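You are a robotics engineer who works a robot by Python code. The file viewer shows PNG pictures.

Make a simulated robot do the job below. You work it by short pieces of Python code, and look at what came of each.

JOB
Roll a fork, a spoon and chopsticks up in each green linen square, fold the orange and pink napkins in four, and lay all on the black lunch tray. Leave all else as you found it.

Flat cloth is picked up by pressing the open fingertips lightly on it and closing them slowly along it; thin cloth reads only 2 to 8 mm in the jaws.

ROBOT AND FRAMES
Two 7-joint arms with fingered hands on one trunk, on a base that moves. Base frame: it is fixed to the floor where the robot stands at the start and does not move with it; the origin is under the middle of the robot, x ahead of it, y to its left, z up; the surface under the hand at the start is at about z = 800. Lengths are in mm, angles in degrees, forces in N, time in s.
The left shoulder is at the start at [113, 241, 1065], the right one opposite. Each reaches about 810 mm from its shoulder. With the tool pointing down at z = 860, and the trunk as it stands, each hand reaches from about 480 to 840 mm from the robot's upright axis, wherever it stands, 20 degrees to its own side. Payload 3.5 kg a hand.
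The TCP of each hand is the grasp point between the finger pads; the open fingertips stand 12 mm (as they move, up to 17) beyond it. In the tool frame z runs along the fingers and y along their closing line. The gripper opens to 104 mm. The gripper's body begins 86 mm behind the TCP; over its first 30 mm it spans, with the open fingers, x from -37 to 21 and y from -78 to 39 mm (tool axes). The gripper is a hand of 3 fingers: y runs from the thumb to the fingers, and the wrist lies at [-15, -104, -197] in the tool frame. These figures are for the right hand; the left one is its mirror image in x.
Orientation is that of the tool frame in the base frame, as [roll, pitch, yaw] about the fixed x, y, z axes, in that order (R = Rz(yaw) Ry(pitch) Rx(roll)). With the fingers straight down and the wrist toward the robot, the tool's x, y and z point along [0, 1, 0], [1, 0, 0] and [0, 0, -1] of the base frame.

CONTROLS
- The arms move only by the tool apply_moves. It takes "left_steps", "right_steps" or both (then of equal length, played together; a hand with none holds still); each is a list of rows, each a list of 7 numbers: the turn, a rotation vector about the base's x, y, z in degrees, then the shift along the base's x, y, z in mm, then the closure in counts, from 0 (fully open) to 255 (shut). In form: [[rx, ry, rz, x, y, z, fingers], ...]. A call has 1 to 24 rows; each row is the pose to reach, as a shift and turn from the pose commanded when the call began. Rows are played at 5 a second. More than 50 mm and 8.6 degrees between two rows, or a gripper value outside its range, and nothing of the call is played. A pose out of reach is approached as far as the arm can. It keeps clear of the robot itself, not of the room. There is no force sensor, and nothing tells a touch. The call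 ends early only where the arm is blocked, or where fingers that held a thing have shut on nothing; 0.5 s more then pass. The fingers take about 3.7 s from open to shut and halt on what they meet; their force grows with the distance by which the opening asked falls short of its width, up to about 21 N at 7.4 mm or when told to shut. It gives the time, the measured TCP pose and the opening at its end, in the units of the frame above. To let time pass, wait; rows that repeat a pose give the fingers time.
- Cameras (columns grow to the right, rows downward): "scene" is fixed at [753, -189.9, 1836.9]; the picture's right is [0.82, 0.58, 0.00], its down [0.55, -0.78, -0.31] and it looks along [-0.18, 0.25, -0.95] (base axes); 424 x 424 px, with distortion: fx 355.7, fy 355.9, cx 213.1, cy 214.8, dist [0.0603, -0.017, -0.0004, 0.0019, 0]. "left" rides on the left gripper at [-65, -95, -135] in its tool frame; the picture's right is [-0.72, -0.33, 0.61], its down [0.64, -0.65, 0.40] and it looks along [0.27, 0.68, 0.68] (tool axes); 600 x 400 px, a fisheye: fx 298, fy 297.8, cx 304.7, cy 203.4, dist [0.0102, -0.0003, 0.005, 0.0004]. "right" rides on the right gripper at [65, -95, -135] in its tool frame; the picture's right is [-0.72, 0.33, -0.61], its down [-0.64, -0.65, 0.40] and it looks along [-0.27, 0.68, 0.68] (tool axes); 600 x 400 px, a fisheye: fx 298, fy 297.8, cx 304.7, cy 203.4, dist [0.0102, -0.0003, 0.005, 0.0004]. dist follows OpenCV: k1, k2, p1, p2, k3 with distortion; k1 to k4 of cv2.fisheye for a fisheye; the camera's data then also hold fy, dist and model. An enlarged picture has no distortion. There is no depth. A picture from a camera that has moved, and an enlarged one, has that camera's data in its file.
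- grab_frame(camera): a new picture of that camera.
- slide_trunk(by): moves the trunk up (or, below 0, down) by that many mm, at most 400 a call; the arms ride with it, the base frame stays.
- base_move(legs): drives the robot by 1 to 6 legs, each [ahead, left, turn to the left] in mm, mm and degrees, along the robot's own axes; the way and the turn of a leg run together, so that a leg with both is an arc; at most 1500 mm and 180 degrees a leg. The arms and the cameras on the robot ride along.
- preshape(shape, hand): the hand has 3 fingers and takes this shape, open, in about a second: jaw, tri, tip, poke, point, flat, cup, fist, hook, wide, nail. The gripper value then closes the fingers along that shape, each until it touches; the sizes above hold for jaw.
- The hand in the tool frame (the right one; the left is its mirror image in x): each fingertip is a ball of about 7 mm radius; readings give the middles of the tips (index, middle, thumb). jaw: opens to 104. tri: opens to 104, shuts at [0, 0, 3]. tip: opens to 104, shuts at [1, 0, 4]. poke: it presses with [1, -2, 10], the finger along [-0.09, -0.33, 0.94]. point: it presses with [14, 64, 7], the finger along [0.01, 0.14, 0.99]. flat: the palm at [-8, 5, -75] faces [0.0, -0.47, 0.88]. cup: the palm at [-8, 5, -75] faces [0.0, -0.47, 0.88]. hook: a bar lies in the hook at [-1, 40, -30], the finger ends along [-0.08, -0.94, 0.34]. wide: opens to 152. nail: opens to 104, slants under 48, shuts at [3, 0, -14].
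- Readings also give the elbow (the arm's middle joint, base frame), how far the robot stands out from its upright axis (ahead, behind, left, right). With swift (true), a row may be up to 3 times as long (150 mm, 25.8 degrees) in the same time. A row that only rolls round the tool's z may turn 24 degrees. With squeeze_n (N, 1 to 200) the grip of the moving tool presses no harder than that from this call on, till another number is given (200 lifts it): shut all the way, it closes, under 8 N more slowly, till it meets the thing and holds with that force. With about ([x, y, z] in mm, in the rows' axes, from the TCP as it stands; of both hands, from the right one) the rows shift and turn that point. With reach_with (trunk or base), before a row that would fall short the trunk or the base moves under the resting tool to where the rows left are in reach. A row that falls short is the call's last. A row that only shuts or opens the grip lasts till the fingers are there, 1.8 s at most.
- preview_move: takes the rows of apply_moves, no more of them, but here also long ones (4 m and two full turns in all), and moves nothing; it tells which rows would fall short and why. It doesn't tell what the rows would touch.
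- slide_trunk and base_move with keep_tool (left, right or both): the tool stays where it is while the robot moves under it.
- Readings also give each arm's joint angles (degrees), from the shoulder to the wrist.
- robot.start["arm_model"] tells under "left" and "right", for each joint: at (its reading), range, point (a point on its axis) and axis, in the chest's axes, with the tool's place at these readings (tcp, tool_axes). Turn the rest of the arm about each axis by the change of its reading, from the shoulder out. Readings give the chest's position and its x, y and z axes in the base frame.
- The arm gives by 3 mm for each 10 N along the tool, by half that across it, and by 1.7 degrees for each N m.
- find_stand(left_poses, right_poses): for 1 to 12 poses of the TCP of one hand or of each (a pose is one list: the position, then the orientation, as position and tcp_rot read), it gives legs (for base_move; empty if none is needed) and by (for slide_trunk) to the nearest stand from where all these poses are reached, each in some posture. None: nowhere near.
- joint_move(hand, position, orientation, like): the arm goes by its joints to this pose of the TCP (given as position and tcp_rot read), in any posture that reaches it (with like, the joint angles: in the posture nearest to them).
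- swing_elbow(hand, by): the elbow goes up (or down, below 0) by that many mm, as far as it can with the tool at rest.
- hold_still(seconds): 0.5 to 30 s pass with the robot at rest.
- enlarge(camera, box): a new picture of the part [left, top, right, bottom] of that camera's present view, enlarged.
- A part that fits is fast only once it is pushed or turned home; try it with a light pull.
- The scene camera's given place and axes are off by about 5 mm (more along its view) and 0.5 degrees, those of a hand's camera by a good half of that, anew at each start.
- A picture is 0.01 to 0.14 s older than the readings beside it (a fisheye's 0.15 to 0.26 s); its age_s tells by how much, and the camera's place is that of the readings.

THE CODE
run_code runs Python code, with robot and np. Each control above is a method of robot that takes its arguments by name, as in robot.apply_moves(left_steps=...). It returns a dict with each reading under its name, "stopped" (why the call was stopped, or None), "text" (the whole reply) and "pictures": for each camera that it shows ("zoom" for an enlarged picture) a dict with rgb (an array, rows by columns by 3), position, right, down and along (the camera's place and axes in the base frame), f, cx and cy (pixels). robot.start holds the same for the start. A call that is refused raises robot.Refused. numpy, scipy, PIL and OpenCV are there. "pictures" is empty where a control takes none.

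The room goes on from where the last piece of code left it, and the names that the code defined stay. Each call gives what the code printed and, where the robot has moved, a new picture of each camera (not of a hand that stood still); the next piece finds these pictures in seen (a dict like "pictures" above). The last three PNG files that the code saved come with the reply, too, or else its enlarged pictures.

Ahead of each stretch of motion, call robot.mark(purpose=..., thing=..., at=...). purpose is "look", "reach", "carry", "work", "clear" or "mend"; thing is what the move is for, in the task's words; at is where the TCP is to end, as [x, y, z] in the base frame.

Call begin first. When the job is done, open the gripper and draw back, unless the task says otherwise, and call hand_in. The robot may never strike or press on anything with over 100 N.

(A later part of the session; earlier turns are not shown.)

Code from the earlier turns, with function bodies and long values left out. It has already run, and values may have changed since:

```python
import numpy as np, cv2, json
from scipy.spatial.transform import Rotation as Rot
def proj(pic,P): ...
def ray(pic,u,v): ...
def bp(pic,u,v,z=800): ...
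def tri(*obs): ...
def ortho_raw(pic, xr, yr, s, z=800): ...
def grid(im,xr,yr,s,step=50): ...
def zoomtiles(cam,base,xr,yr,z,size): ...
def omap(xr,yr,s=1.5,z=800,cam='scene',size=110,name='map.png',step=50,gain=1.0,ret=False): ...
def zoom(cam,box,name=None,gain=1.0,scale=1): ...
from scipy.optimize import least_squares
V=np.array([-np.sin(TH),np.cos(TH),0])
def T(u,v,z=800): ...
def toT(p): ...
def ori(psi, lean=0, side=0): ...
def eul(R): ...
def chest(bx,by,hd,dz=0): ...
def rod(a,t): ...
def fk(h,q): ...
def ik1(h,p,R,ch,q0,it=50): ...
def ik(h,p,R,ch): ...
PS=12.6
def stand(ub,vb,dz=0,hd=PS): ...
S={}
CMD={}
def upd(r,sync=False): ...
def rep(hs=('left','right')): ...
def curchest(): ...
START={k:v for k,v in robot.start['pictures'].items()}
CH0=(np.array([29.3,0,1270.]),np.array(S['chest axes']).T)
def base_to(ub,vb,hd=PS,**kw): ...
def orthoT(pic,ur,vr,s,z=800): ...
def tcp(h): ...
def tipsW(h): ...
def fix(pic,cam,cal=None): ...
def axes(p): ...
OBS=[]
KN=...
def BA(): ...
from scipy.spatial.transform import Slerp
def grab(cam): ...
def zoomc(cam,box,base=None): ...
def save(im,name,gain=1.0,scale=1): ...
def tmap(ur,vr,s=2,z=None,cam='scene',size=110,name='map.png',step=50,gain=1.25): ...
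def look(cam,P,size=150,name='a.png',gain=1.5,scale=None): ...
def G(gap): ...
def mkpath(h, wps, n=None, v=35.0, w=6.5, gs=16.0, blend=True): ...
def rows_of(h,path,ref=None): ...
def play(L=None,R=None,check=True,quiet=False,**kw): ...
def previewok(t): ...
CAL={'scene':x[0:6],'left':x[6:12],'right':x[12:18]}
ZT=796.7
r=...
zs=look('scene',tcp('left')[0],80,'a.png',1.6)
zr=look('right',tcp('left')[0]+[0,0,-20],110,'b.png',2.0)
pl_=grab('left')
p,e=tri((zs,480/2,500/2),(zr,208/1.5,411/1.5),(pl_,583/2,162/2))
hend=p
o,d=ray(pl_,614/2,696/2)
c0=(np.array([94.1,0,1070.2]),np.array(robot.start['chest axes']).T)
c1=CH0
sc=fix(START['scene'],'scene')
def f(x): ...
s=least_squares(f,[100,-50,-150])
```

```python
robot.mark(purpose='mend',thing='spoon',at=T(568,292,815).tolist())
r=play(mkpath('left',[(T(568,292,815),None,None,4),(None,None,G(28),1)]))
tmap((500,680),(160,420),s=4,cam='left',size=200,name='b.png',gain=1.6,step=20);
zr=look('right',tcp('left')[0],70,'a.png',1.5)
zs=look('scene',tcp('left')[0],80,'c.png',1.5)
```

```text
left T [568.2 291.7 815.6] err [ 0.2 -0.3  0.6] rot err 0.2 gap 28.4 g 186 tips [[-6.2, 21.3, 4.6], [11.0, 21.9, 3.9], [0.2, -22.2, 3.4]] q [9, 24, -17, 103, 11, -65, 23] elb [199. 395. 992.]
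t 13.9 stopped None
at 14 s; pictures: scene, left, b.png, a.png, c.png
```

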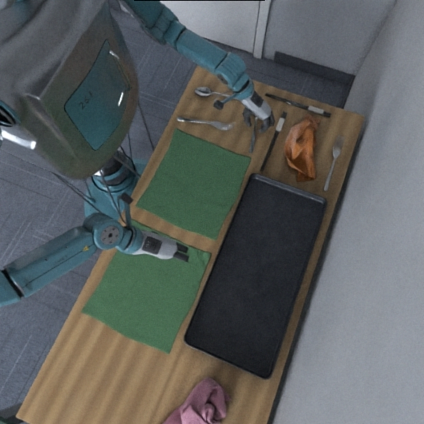

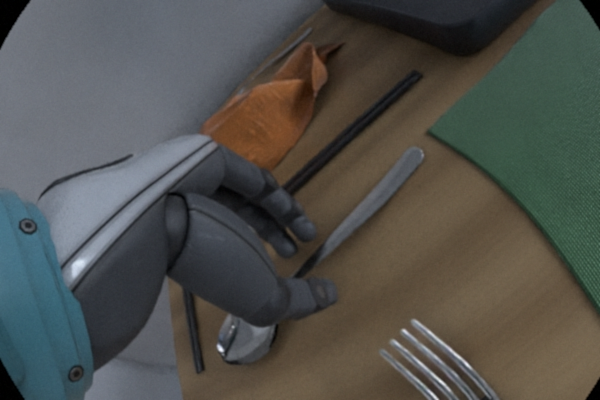

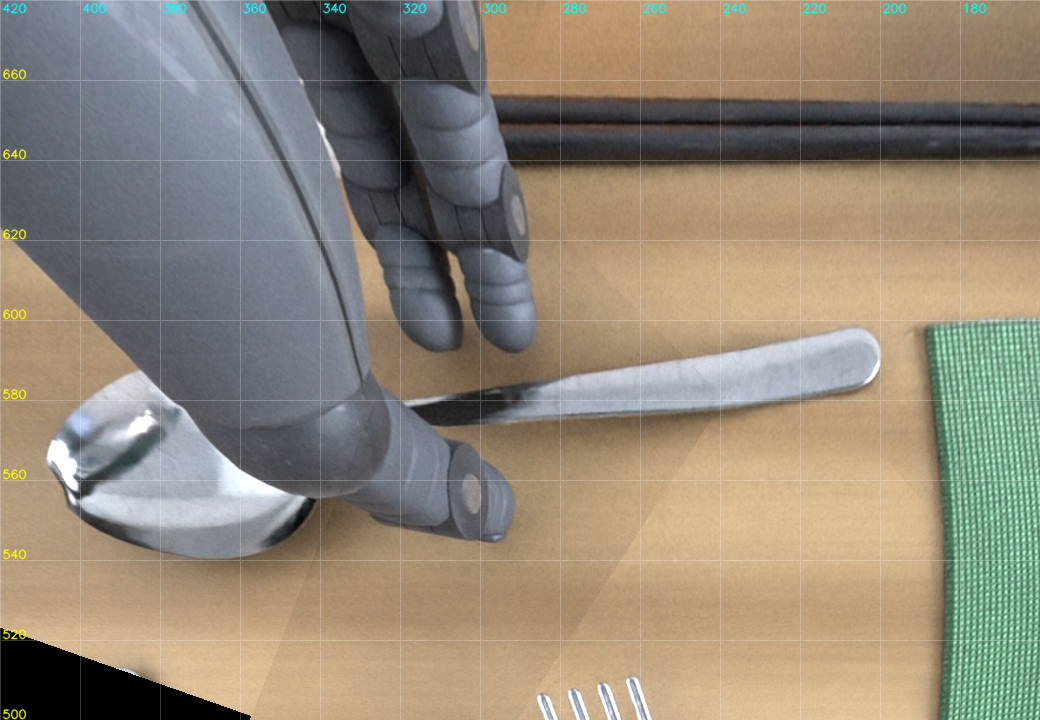

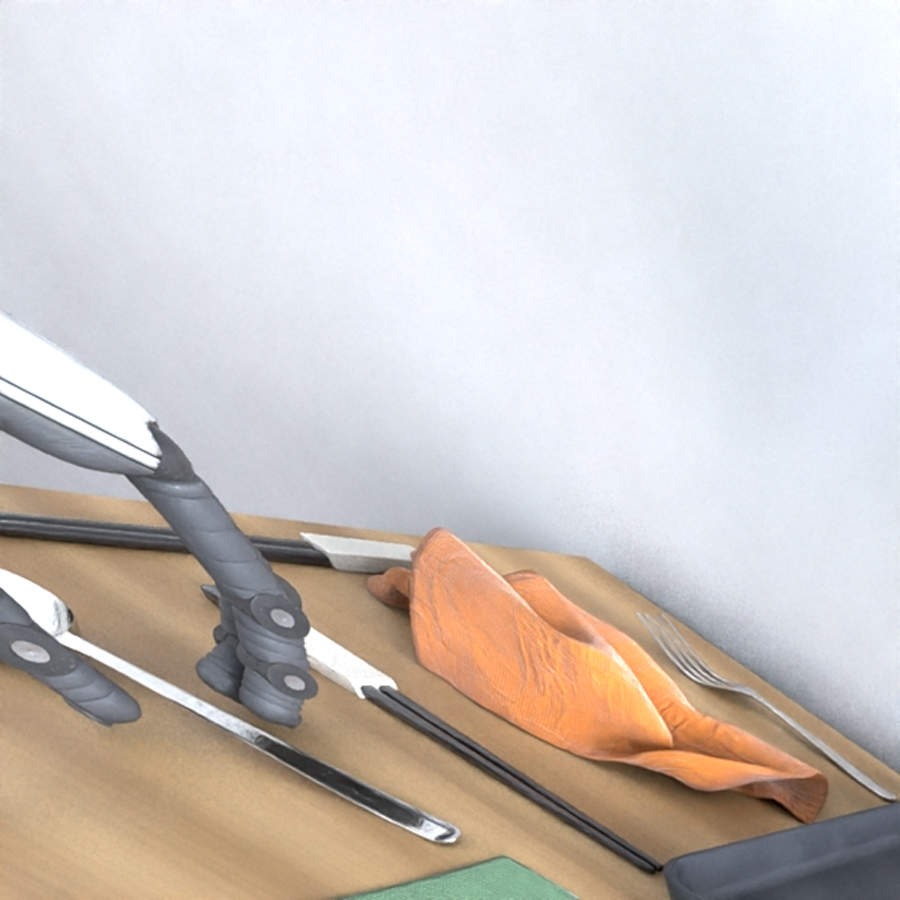

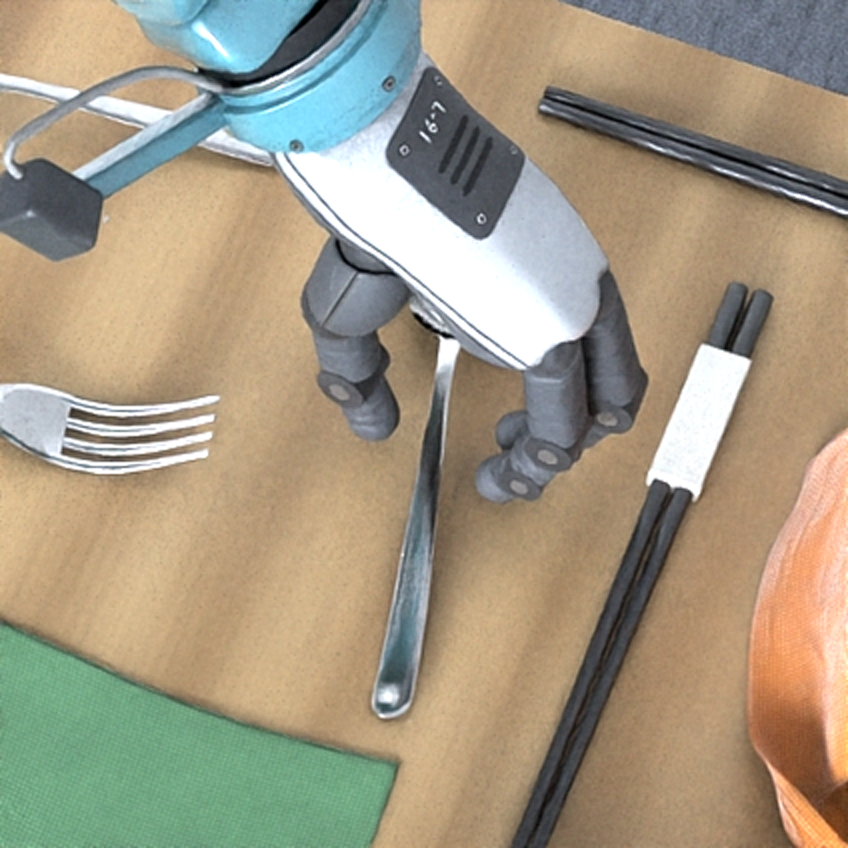

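```python
pl_=grab('left')
def lo(u,v): return (pl_,*proj(pl_,T(u,v,ZT)))
print('tips',[np.round(toT(t),1) for t in tipsW('left')])
for n,obs in {'index':[(zs,497/2,478/2),lo(600,295)],'middle':[(zs,515/2,432/2),lo(600,313.7)],'hend':[(zs,389/2,712/2),lo(590,200.5)]}.items():
    p,e=tri(*obs); print(n,np.round(toT(p),1),e)
# handle centre line: intersect scene rays with left-cam plane
cl=[(578,317),(579.5,300),(581.5,280),(584,260),(586,240),(588,220)]
sc_line=np.array([(449,345),(438,400),(428,470),(417,540),(405,610),(393,680)])/2
for c in sc_line:
    best=None
    for z in np.arange(795,820,0.25):
        p=bp(zs,*c,z); q=toT(bp(pl_,*proj(pl_,p),ZT)); uu=np.interp(q[1],[a[1] for a in cl[::-1]]+[350],[a[0] for a in cl[::-1]]+[574])
        if best is None or abs(uu-q[0])<best[0]: best=(abs(uu-q[0]),toT(p))
    print(np.round(best[1],1))
```

```text
tips [array([589.5, 285.4, 811. ]), array([590.1, 302.6, 811.7]), array([546. , 292. , 812.2])]
index [592.8 290.5 804.8] [0.7, 0.7]
middle [592.3 307.8 805.3] [0.8, 0.8]
hend [588.9 202.  799.8] [1.5, 1.5]
[563.4 322.6 814.5]
[566.9 303.9 812.8]
[572.2 281.9 808.5]
[577.4 259.4 805.2]
[582.1 237.  802. ]
[586.8 215.  798. ]
at 14 s; pictures: none, as the robot has not moved
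```

```python
def unfix(p,cam):
    c=CAL[cam]; o=dict(p); M=axes(p)
    if '_B' in p and cam!='scene':
        B=p['_B']; Rw=B@cv2.Rodrigues(np.radians(c[3:]))[0]@B.T; M0=Rw.T@M
    else:
        M0=M@cv2.Rodrigues(np.radians(c[3:]))[0].T; B=M0
    o['position']=p['position']-B@c[:3]; o['right'],o['down'],o['along']=M0.T; o['_B']=B; return o
zs0=unfix(zs,'scene'); print(zs0['position'],zs0['along'])
tw=tipsW('left')
zrr=look('scene',tcp('right')[0],72,'a.png',1.8); print(np.round(proj(zrr,tipsW('right'))*2), np.round(proj(unfix(zrr,'scene'),tipsW('right'))*2))
print(np.round(proj(zs,tw)*2),np.round(proj(zs0,tw)*2))
print(np.round(proj(zr,tw)*1.5),np.round(proj(unfix(zr,'right'),tw)*1.5))
KN0=list(KN); KN=[]; x=BA(); KN=KN0
```

```text
[ 753.07053803 -189.86927157 1836.874516  ] [-0.17744888  0.25134298 -0.95178325]
[[594. 465.]
 [565. 536.]
 [278. 367.]] [[567. 459.]
 [538. 531.]
 [247. 358.]]
[[484. 475.]
 [505. 430.]
 [361. 410.]] [[471. 464.]
 [492. 418.]
 [347. 397.]]
[[254. 703.]
 [215. 676.]
 [ 71. 693.]] [[264. 696.]
 [225. 669.]
 [ 85. 685.]]
[ 2.410e+00  1.300e-01 -1.647e+01  1.000e-01 -5.500e-01  3.000e-01
  3.090e+00  1.360e+00 -1.050e+00  3.100e-01  1.500e-01 -2.000e-01
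 -1.650e+00 -5.500e-01 -3.420e+00 -1.000e-02  3.400e-01  6.300e-01
 -6.600e-01] rms 0.9476237795510319 sd z 1.7769055373825517
at 14 s; pictures: a.png
```

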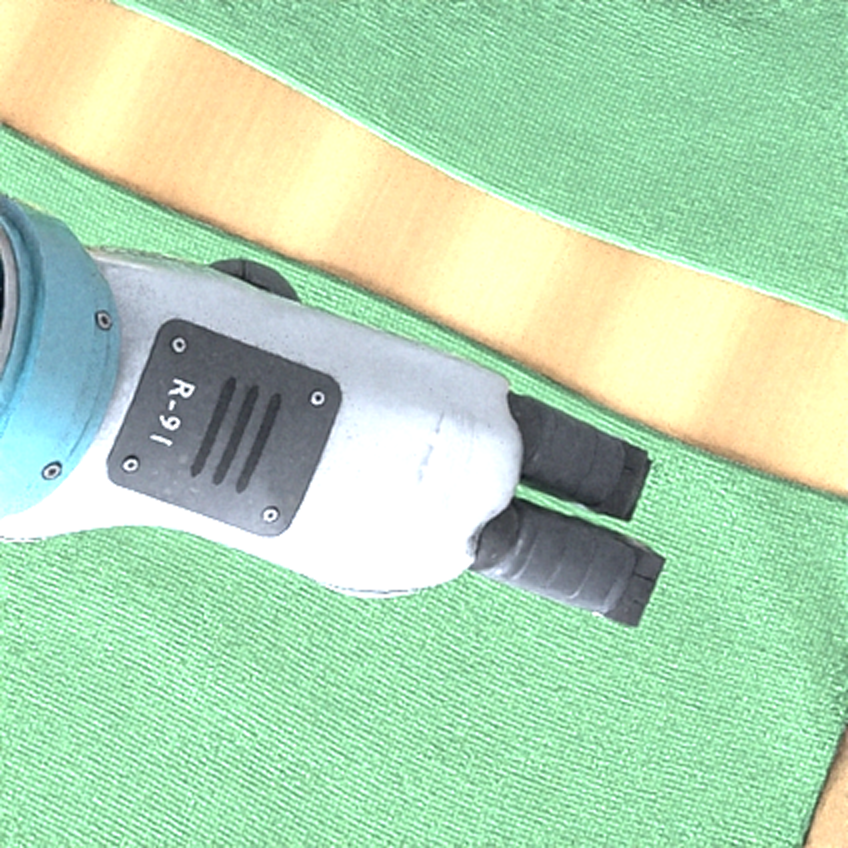

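```python
KN2=[(p,c,uv,P,2.0) for p,c,uv,P in KN0]+[(zs0,'scene',(497/2,478/2),tw[0],1.5),(zs0,'scene',(515/2,432/2),tw[1],1.5),(zs0,'scene',(375/2,418/2),tw[2],2.0)]
def BA2():
    def res(x):
        cal={'scene':x[0:6],'left':x[6:12],'right':x[12:18]}; zt=800+x[18]; r=[]
        for n,hz,ob in OBS:
            pts=np.array([bp(fix(p,c,cal),*uv,zt+hz) for p,c,uv in ob]); r+=list(((pts-pts.mean(0))[:,:2]).ravel()/1.1)
        for p,c,uv,P,sd in KN2:
            o,d=ray(fix(p,c,cal),*uv); e=P-o; r+=list((e-d*(e@d))/sd)
        r+=list(x[0:6]/[5,5,12,.5,.5,.5])+list(x[6:12]/[3,3,3,.3,.3,.3])+list(x[12:18]/[3,3,3,.3,.3,.3])+[(x[18]-0.5)/0.5]
        return np.array(r)
    s=least_squares(res,np.zeros(19)); print(np.round(s.x,2),'rms',np.sqrt(np.mean(s.fun**2))); return s.x
pl0=unfix(pl_,'left'); uvL={k:proj(pl_,T(u,v,ZT)) for k,(u,v) in {'index':(600,295),'middle':(600,313.7),'hend':(590,200.5)}.items()}
cl_uv=[proj(pl_,T(u,v,ZT)) for u,v in [(574,350)]+cl]
x=BA2(); CAL={'scene':x[0:6],'left':x[6:12],'right':x[12:18]}; ZT=800+x[18]
zs=fix(zs0,'scene'); pl_=fix(pl0,'left')
for n,c in {'index':(497,478),'middle':(515,432),'hend':(389,712)}.items():
    p,e=tri((zs,c[0]/2,c[1]/2),(pl_,*uvL[n])); print(n,np.round(toT(p),1),e)
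cl2=np.array([toT(bp(pl_,*uv,ZT)) for uv in cl_uv])[::-1]
for c in sc_line:
    zz=np.arange(795,825,0.25); d=[]
    for z in zz:
        q=toT(bp(pl_,*proj(pl_,bp(zs,*c,z)),ZT)); d.append(abs(np.interp(q[1],cl2[:,1],cl2[:,0])-q[0]))
    print(np.round(toT(bp(zs,*c,zz[np.argmin(d)])),1))
```

```text
[  1.93  -0.83 -12.2    0.13  -0.54   0.25   3.49   1.29  -1.21   0.27
   0.14  -0.2   -3.07  -0.55  -3.66   0.08   0.34   0.59   0.05] rms 0.8081334770188793
index [589.8 289.5 808.3] [0.9, 0.9]
middle [589.3 306.7 808.9] [0.9, 0.9]
hend [586.1 201.2 803.2] [1.3, 1.3]
[560.4 321.4 818. ]
[563.9 302.7 816.2]
[569.3 280.8 812. ]
[574.4 258.3 808.8]
[579.2 235.9 805.5]
[583.9 213.9 801.8]
at 14 s; pictures: none, as the robot has not moved
```

```python
zr=look('right',tcp('left')[0],70,'a.png',1.5)
print(np.round(proj(zr,tipsW('left'))*1.5))
for c in [(62,637),(130,675),(200,708),(260,742),(340,788),(455,833)]:
    o,d=ray(zr,c[0]/1.5,c[1]/1.5); ts=np.arange(300,700,0.2); q=np.array([toT(o+d*t) for t in ts]); i=np.argmin(abs(q[:,0]-(586-(q[:,1]-201)*0.2135))); print(c,np.round(q[i],1))
for c in [(62,637),(455,833)]:
    o,d=ray(zr,c[0]/1.5,c[1]/1.5); vv={62:328,455:202}[c[0]]; t=(vv-toT(o)[1])/(d@V); print(np.round(toT(o+d*t),1))
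```

```text
[[267. 708.]
 [228. 682.]
 [ 90. 699.]]
(62, 637) [560.4 320.9 817.6]
(130, 675) [564.1 303.5 814. ]
(200, 708) [568.6 282.6 813.4]
(260, 742) [572.2 265.3 809.7]
(340, 788) [577.4 240.9 804. ]
(455, 833) [586.9 196.8 808.3]
[562.8 328.  813.9]
[589.6 202.  804.5]
at 14 s; pictures: a.png
```

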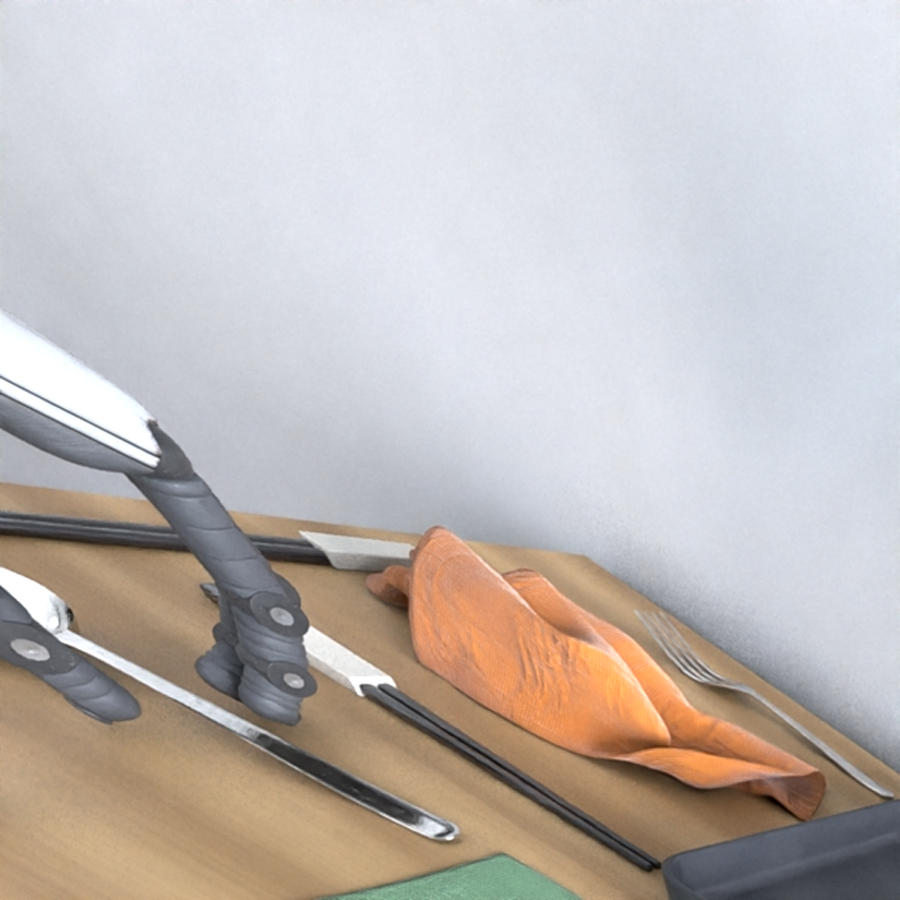

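```python
robot.mark(purpose='mend',thing='spoon',at=T(562.7,311,818).tolist())
r=play(mkpath('left',[(T(562.7,311,818),ori(24.4),G(20),3),(None,None,255,1),(None,None,255,2)]),squeeze_n=7)
look('left',tcp('left')[0],160,'a.png');
```

```text
left T [562.4 311.2 818.4] err [-0.3  0.2  0.4] rot err 0.2 gap 1.8 g 255 tips [[-5.9, 5.3, 2.1], [10.7, 5.1, 3.3], [-0.2, -6.4, 1.9]] q [7, 21, -14, 105, 2, -70, 31] elb [191. 381. 985.]
t 17.2 stopped None
at 17 s; pictures: scene, left, a.png
```

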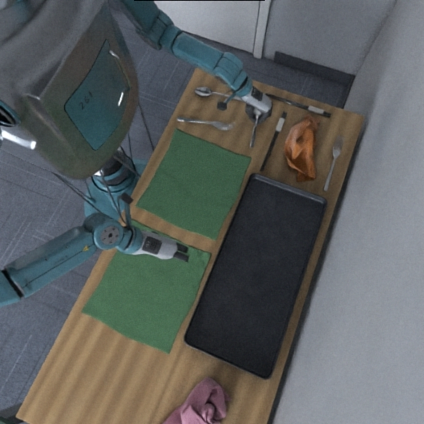

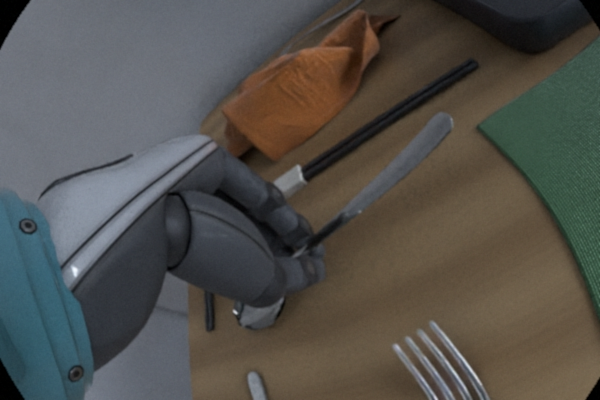

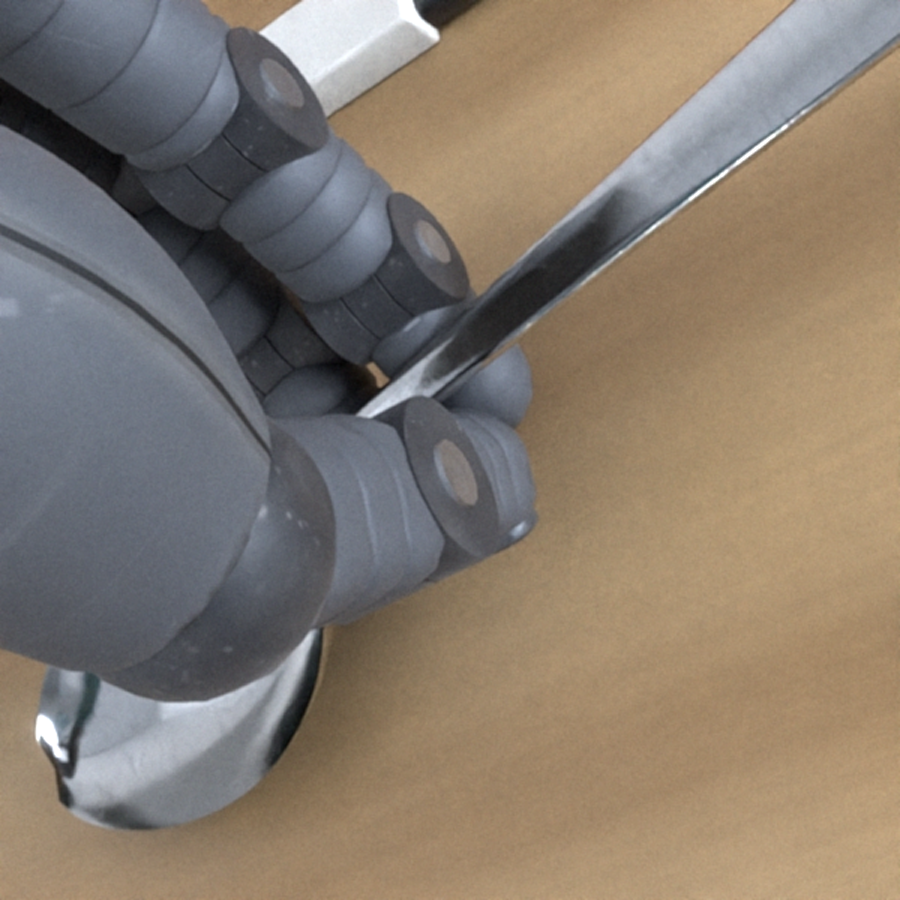

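```python
robot.mark(purpose='carry',thing='spoon',at=T(432,56,822).tolist())
r=play(mkpath('left',[(T(562.7,311,836),None,None,3)]))
zr=look('right',tcp('left')[0],70,'a.png',1.5)
zs=look('scene',tcp('left')[0],80,'c.png',1.5)
```

```text
left T [562.5 310.9 836.6] err [-0.2 -0.1  0.6] rot err 0.2 gap 0.4 g 255 tips [[-5.9, 5.2, 3.1], [10.9, 4.5, 2.6], [-0.1, -5.4, 1.2]] q [8, 21, -13, 108, 3, -74, 31] elb [193. 382. 986.]
t 18.3 stopped None
at 18 s; pictures: scene, left, a.png, c.png
```

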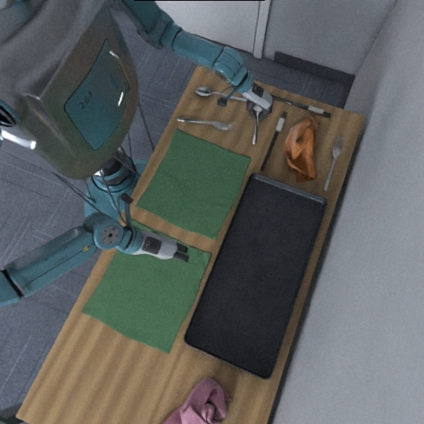

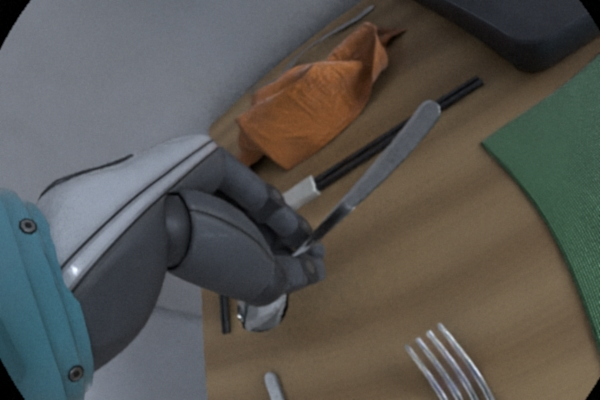

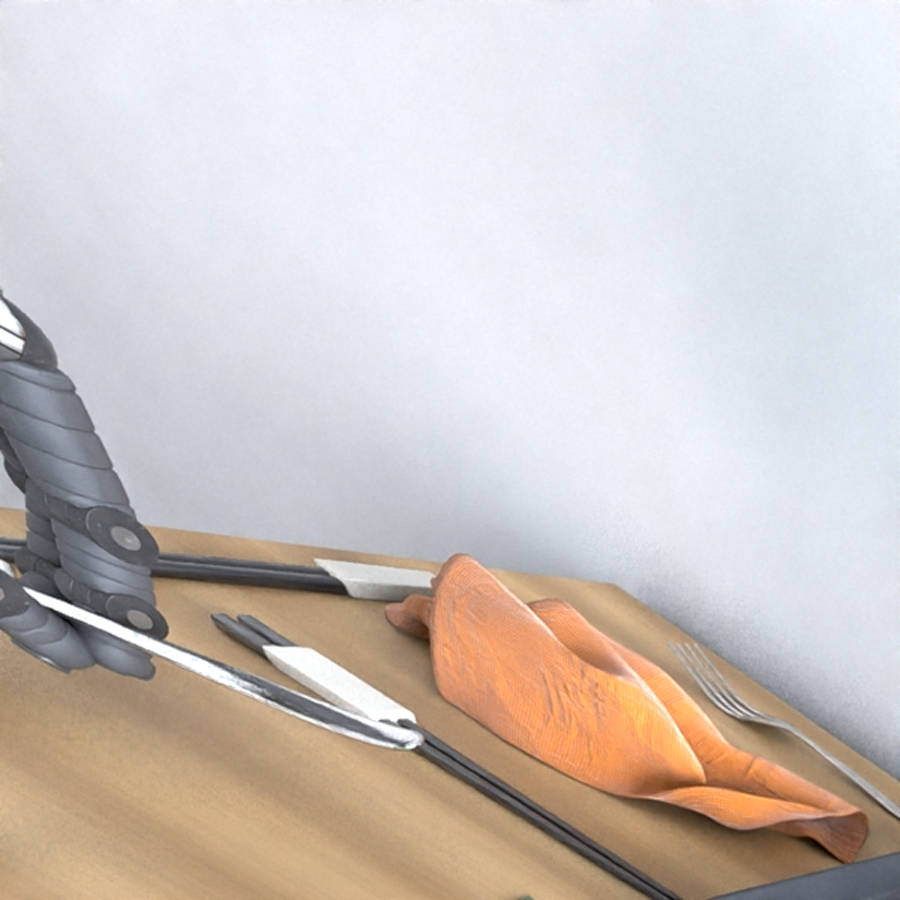

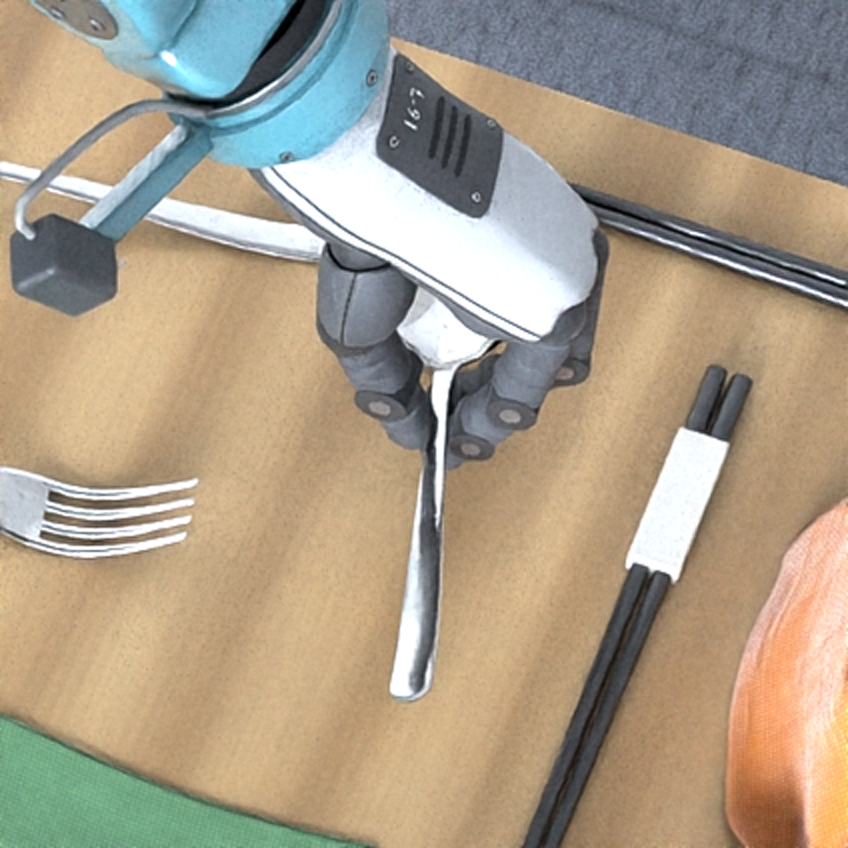

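```python
pl_=grab('left')
p,e=tri((zs,410/2,697/2),(pl_,433,102)); print('hend',np.round(toT(p),1),e); hend=p
p2,e=tri((zs,410/2,697/2),(zr,421/1.5,738/1.5)); print('hend',np.round(toT(p2),1),e)
zl=look('left',tcp('left')[0]+T(-10,50,-10),130,'a.png');
o,d=ray(pl_,239,320)
for t in range(170,240,5):
    q=o+d*t
    if abs(np.linalg.norm(q-hend)-191)<6: print(t,np.round(toT(q)),round(np.linalg.norm(q-hend)))
```

```text
hend [592.7 206.8 859.2] [0.7, 0.7]
hend [594. 207. 858.] [1.5, 1.5]
225 [549. 387. 827.] 189
230 [550. 391. 824.] 192
235 [552. 394. 820.] 196
at 18 s; pictures: a.png
```

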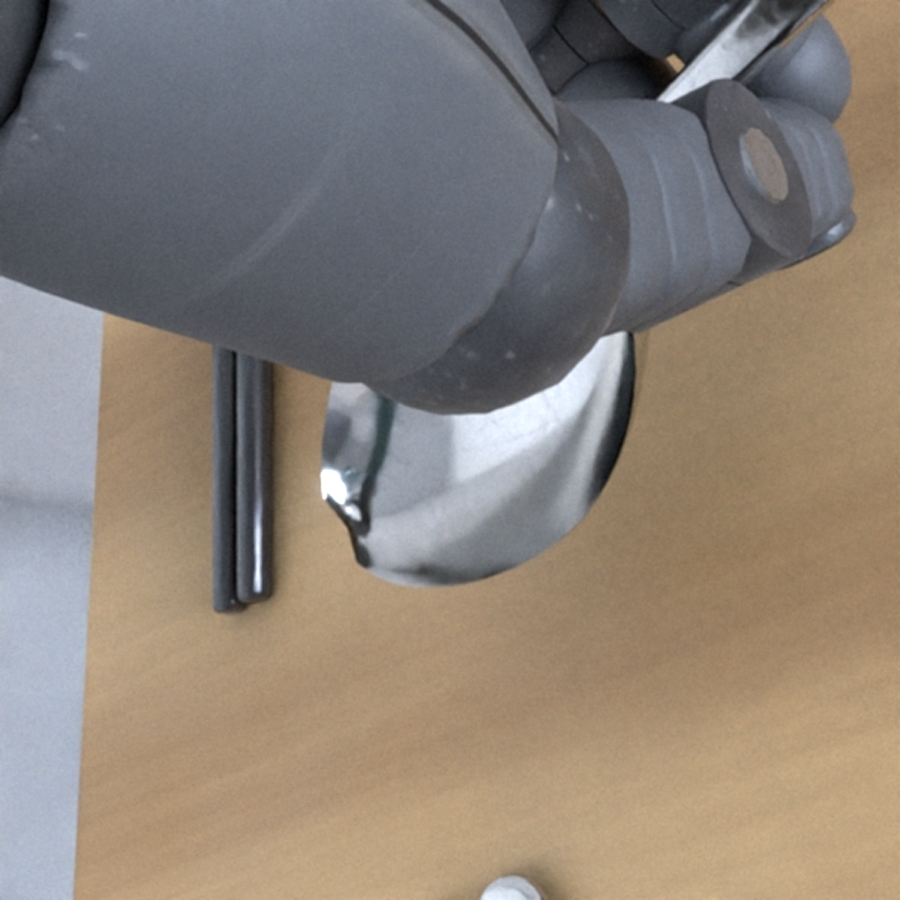

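```python
from scipy.interpolate import PchipInterpolator
def smooth(h,wps,n,ease=True):
    # flowing path through waypoints (pos,R,grip); n rows, eased
    p,R,g=CMD[h]; Ps=[p];Rs=[R];Gs=[g]
    for w in wps:
        Ps.append(Ps[-1] if w[0] is None else np.array(w[0],float)); Rs.append(Rs[-1] if w[1] is None else w[1]); Gs.append(Gs[-1] if w[2] is None else w[2])
    d=[max(np.linalg.norm(Ps[i+1]-Ps[i]),5*np.degrees(np.linalg.norm(Rot.from_matrix(Rs[i+1]@Rs[i].T).as_rotvec())),1)**0.75 for i in range(len(wps))]
    s=np.r_[0,np.cumsum(d)]; s/=s[-1]
    t=np.arange(1,n+1)/n
    if ease: t=0.45*t+0.55*(0.5-0.5*np.cos(np.pi*t))
    t=np.clip(t,0,1)
    PT=PchipInterpolator(s,np.array([toT(q) for q in Ps]))(t); RR=Slerp(s,Rot.from_matrix(Rs))(t).as_matrix(); GG=np.interp(t,s,Gs)
    return [[T(*a),b,c] for a,b,c in zip(PT,RR,GG)]
def cont(h,path,fn,*a,**k):
    old=CMD[h]; CMD[h]=path[-1]
    try: return path+fn(h,*a,**k)
    finally: CMD[h]=old
r=play(smooth('left',[(T(545,275,852),None,None),(T(455,90,850),ori(11.4),None),(T(440,54,826),None,None)],18))
if r: zl=look('left',tcp('left')[0],300,'a.png')
```

```text
left T [439.7  53.5 826.6] err [-0.3 -0.5  0.6] rot err 0.1 gap 0.0 g 255 tips [[-6.9, 4.1, 3.8], [9.7, 3.5, 2.8], [-0.4, -6.4, 1.9]] q [6, 7, -53, 112, -24, -84, 50] elb [175. 293. 966.]
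t 22.3 stopped None
at 22 s; pictures: scene, left, a.png
```

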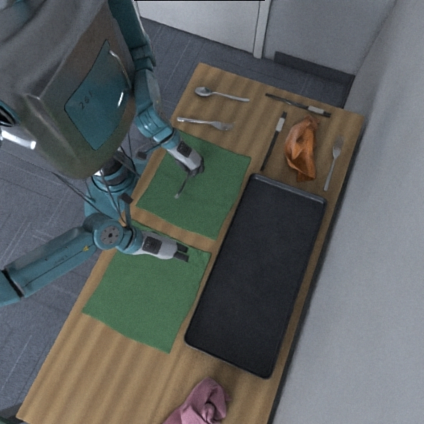

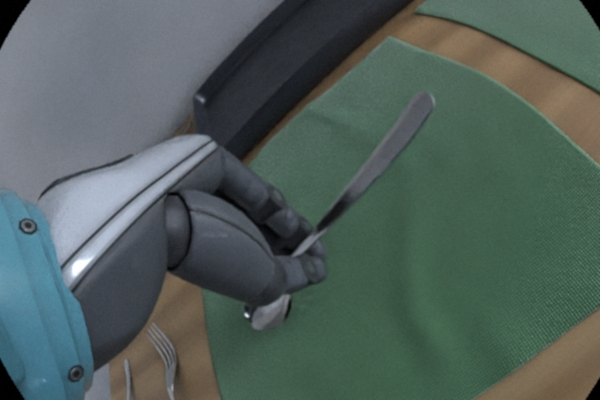

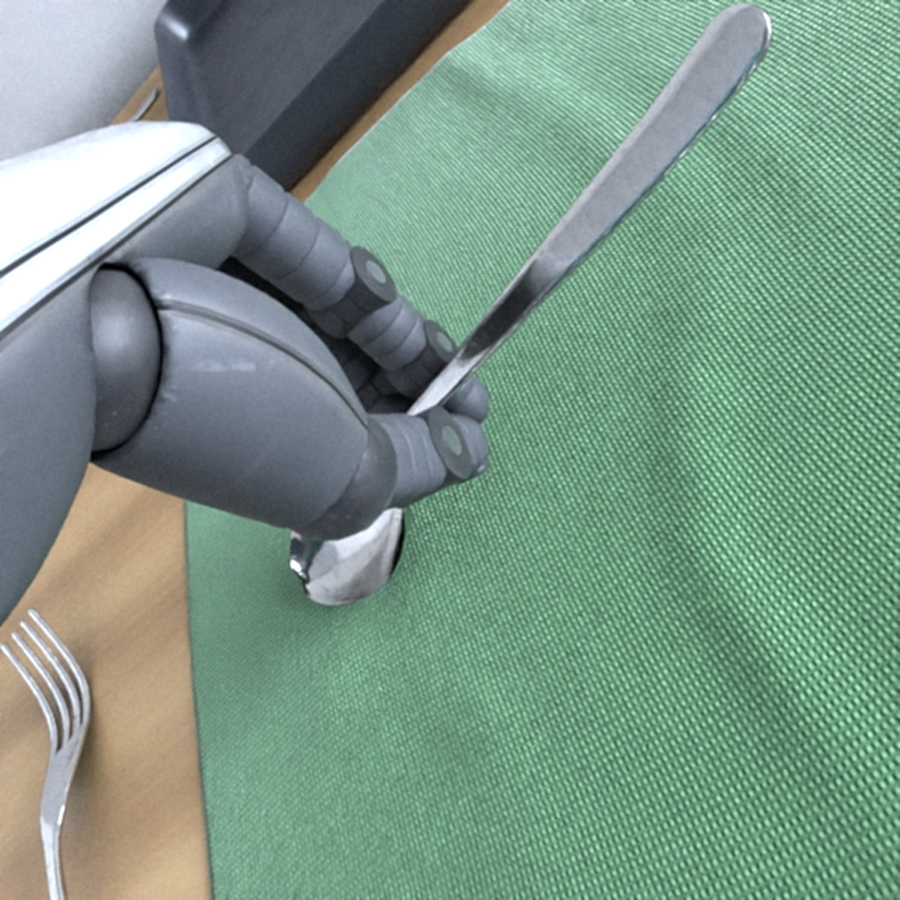

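```python
r=play(mkpath('left',[(T(440,54,818),None,None,2),(None,None,G(26),1)]))
robot.mark(purpose='clear',thing='spoon',at=T(470,110,880).tolist())
r=play(smooth('left',[(T(440,54,850),None,None),(T(520,200,900),None,G(30))],7))
tmap((380,500),(-100,180),s=4,size=72,name='b.png',step=20);
tmap((660,900),(140,470),s=3,size=72,name='c.png',step=20,gain=1.5);
```

```text
left T [440.1  53.4 818.6] err [ 0.1 -0.6  0.6] rot err 0.1 gap 22.7 g 191 tips [[-4.9, 19.6, 3.9], [12.1, 19.6, 3.9], [-0.1, -21.1, 3.0]] q [6, 7, -53, 111, -24, -83, 51] elb [174. 294. 966.]
t 23.9 stopped None
left T [519.6 200.  900.4] err [-0.4 -0.   0.4] rot err 0.1 gap 27.0 g 181 tips [[-5.7, 21.9, 5.4], [10.3, 22.3, 4.0], [-0.1, -22.0, 2.6]] q [13, 22, -30, 124, 3, -88, 35] elb [215. 381. 990.]
t 26.2 stopped None
at 26 s; pictures: scene, left, b.png, c.png
```

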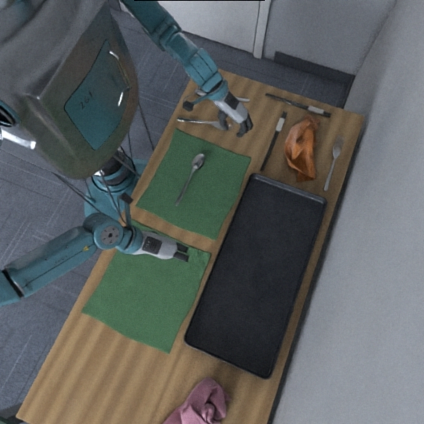

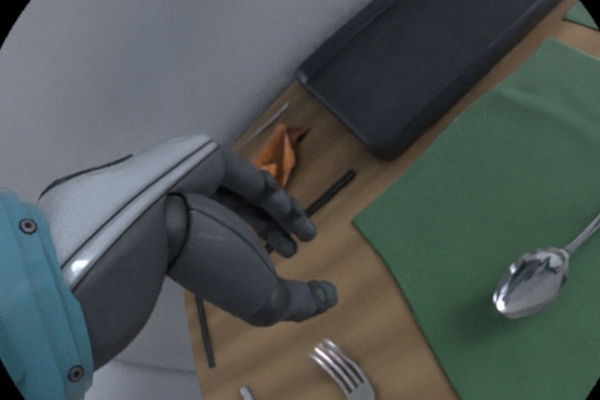

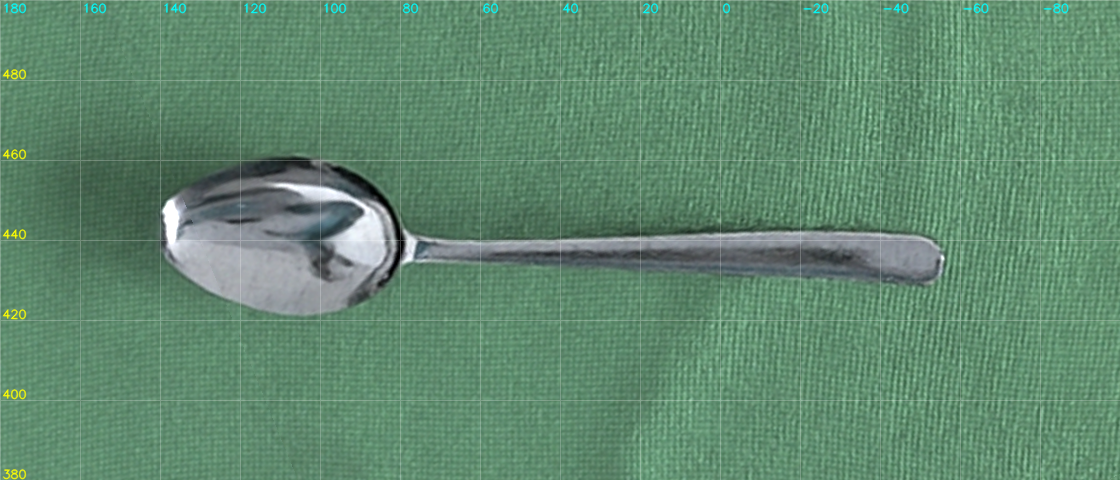

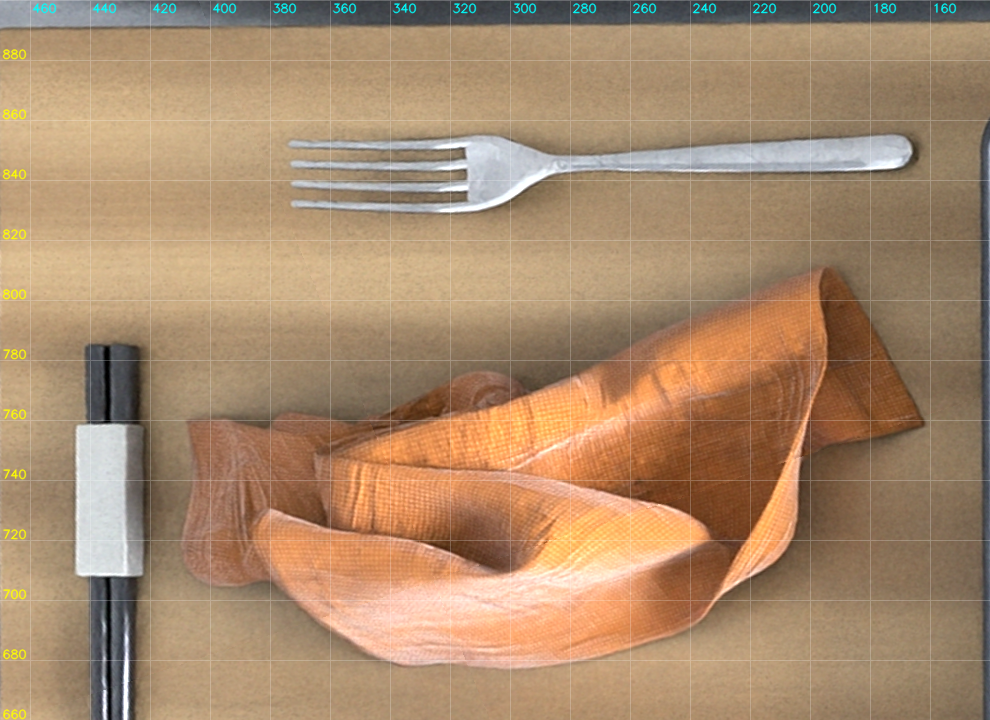

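```python
zs=zoomc('scene',[320,40,424,144]); save(zs['rgb'],'a.png',1.5,2)
def chestm(ub,vb,zc,hd=PS):
    pit=np.interp(zc,[1070,1270],[15.15,4.69]); pit=15.15+(zc-1070)*(4.69-15.15)/200
    Rz=Rot.from_euler('z',hd,degrees=True).as_matrix(); Ry=Rot.from_euler('y',pit,degrees=True).as_matrix()
    return T(ub,vb,zc)+Rz@np.array([358*np.sin(np.radians(pit)),0,0]),Rz@Ry
tt=[('f2',T(845,264,816),ori(11,-12)),('G1',T(441,44,835),ori(PS,-12)),('B',T(680,433,812),ori(102.6)),('Bput',T(455,30,815),ori(PS))]
for zc in(1270,1220,1170,1120):
    print(zc,[ (n,*[round(float(a)) for a in ik('left',p,R,chestm(96,41,zc))[1:4]]) for n,p,R in tt])
print(ik('left',tt[2][1],tt[2][2],chestm(96,41,1170))[0])
```

```text
1270 [('f2', 44, 11, 4), ('G1', 0, 33, 4), ('B', 0, 12, 4), ('Bput', 0, 29, 2)]
1220 [('f2', 5, 9, 4), ('G1', 0, 23, 4), ('B', 0, 25, 6), ('Bput', 0, 22, 2)]
1170 [('f2', 0, 44, 2), ('G1', 0, 14, 4), ('B', 0, 22, 6), ('Bput', 0, 17, 6)]
1120 [('f2', 0, 51, 2), ('G1', 0, 7, 4), ('B', 0, 19, 6), ('Bput', 0, 15, 4)]
[ 84.56547746  37.46470504 -94.71153979  67.46233367  52.89607331
 -93.335185   125.46139387]
at 26 s; pictures: a.png
```

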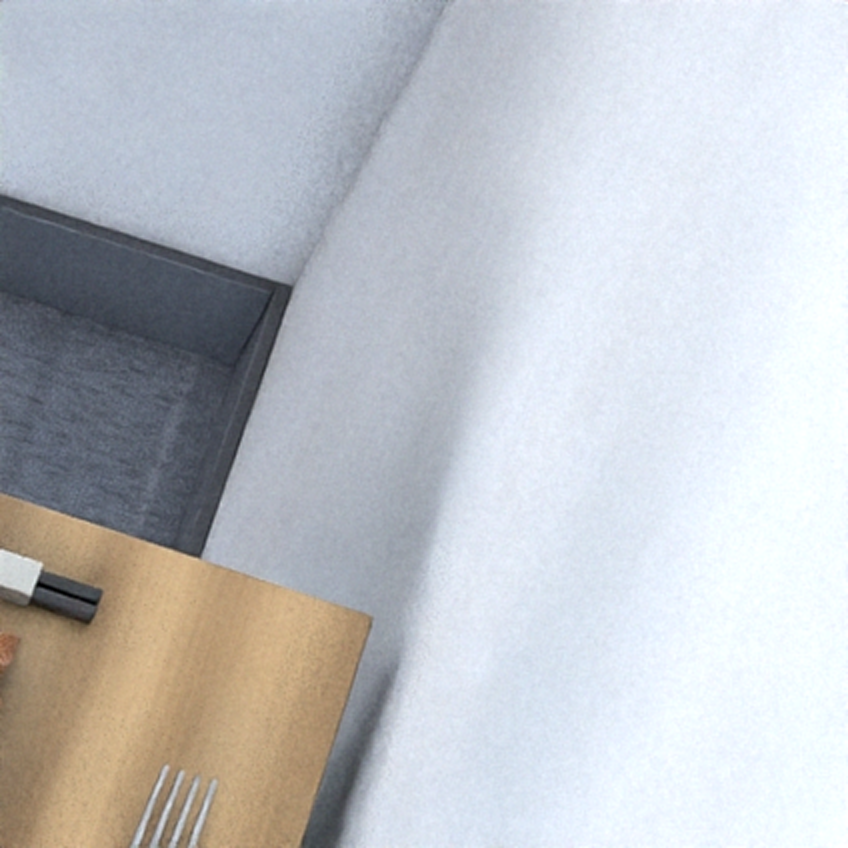

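```python
print([np.round(toT(bp(zs,a/2,b/2,0))) for a,b in[(232,368),(187,548)]],np.round(toT(bp(zs,371/2,618/2,800))))
robot.mark(purpose='reach',thing='fork',at=T(845,264,816).tolist())
r=upd(robot.slide_trunk(by=-80,keep_tool='left'),True); rep(); print(S['chest position'])
r=play(smooth('left',[(T(740,250,900),ori(11,-8),None),(T(838,264,862),ori(11,-12),G(24))],11))
tmap((790,900),(150,400),s=4,cam='left',size=150,name='b.png',gain=1.8,step=20);
zs=look('scene',tcp('left')[0],90,'a.png',1.5)
```

```text
[array([ 886., 1265.,    0.]), array([ 899., 1103.,    0.])] [890. 470. 800.]
left T [518.9 199.1 900.9] err [0. 0. 0.] rot err 0.0 gap 27.0 g 181 tips [[-5.7, 21.9, 5.4], [10.3, 22.3, 4.0], [-0.1, -22.0, 2.6]] q [23, 20, -27, 137, 7, -107, 34] elb [268. 371. 916.]
right T [ 500.1 -199.8  840.9] err [0. 0. 0.] rot err 0.0 gap 59.8 g 108 tips [[6.4, 37.2, 4.3], [-10.8, 37.3, 3.8], [0.2, -38.8, 3.0]] q [32, 71, -56, 134, 25, -56, 75] elb [ 233. -477. 1085.]
t 28.2 stopped None
[137.8, 71.9, 1190.7]
left T [838.1 264.3 861.4] err [ 0.1  0.3 -0.6] rot err 0.1 gap 22.7 g 196 tips [[-5.5, 17.8, 4.1], [10.2, 19.2, 4.1], [0.1, -19.4, 2.9]] q [59, 10, -23, 51, 15, -50, 12] elb [ 419.  323. 1020.]
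t 30.9 stopped None
at 31 s; pictures: scene, right, left, b.png, a.png
```

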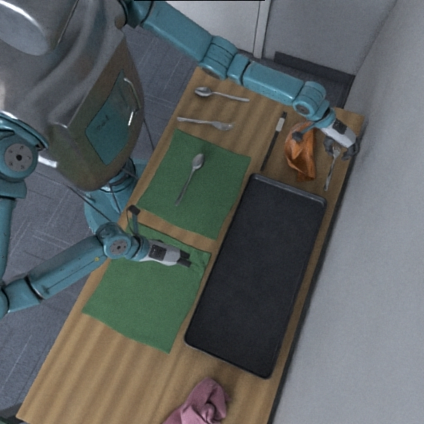

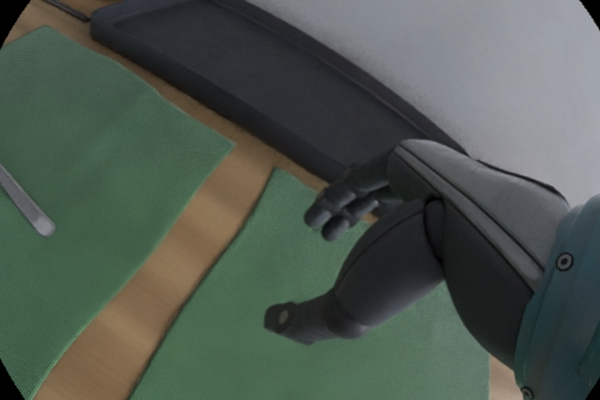

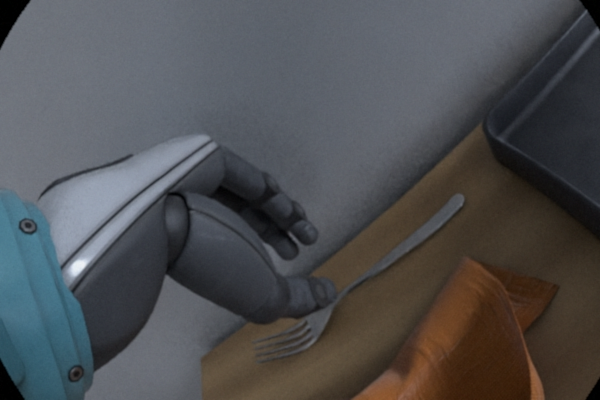

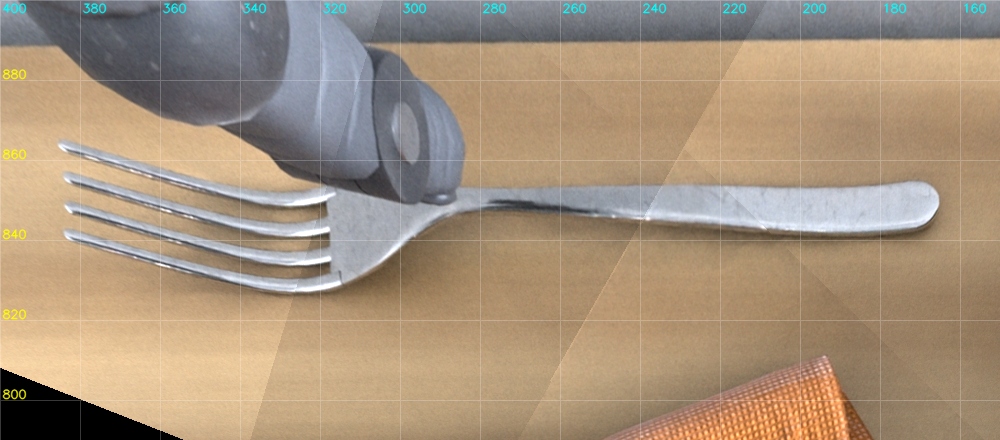

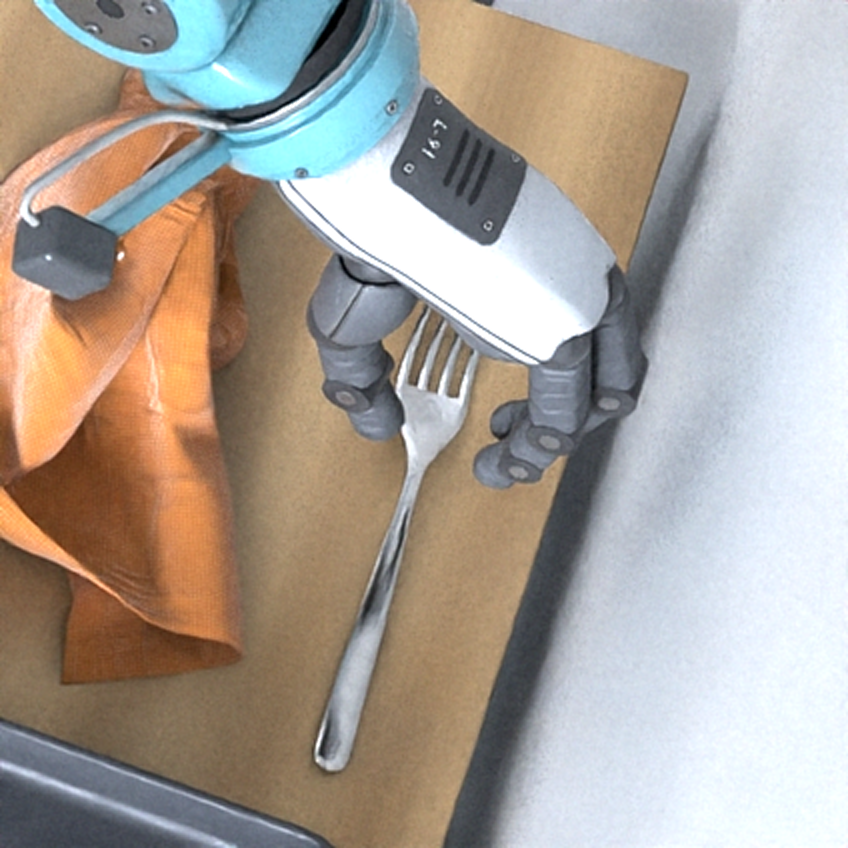

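```python
r=play(mkpath('left',[(T(842,264.5,828),ori(14.8,-7),G(20),3),(T(842.3,264.5,813.5),ori(14.8,-6),G(18),3),(None,None,255,1),(None,None,255,2)]),squeeze_n=7)
robot.mark(purpose='carry',thing='fork',at=T(441,44,835).tolist())
if r: r=play(mkpath('left',[(T(841,264.5,838),None,None,4)]))
zs=look('scene',tcp('left')[0],90,'a.png',1.5)
```

```text
left T [842.4 264.2 814.3] err [ 0.1 -0.3  0.8] rot err 0.4 gap 1.8 g 255 tips [[-5.7, 6.5, 4.9], [9.3, 7.1, 4.1], [0.6, -10.8, 3.6]] q [68, 4, -23, 24, 13, -40, 12] elb [ 445.  290. 1061.]
t 33.8 stopped None
left T [841.2 264.9 837.5] err [ 0.2  0.4 -0.5] rot err 0.4 gap 1.8 g 255 tips [[-5.7, 6.5, 4.9], [9.3, 7.1, 4.1], [0.6, -10.8, 3.6]] q [66, 6, -23, 35, 12, -48, 14] elb [ 439.  300. 1049.]
t 35.1 stopped None
at 35 s; pictures: scene, left, a.png
```

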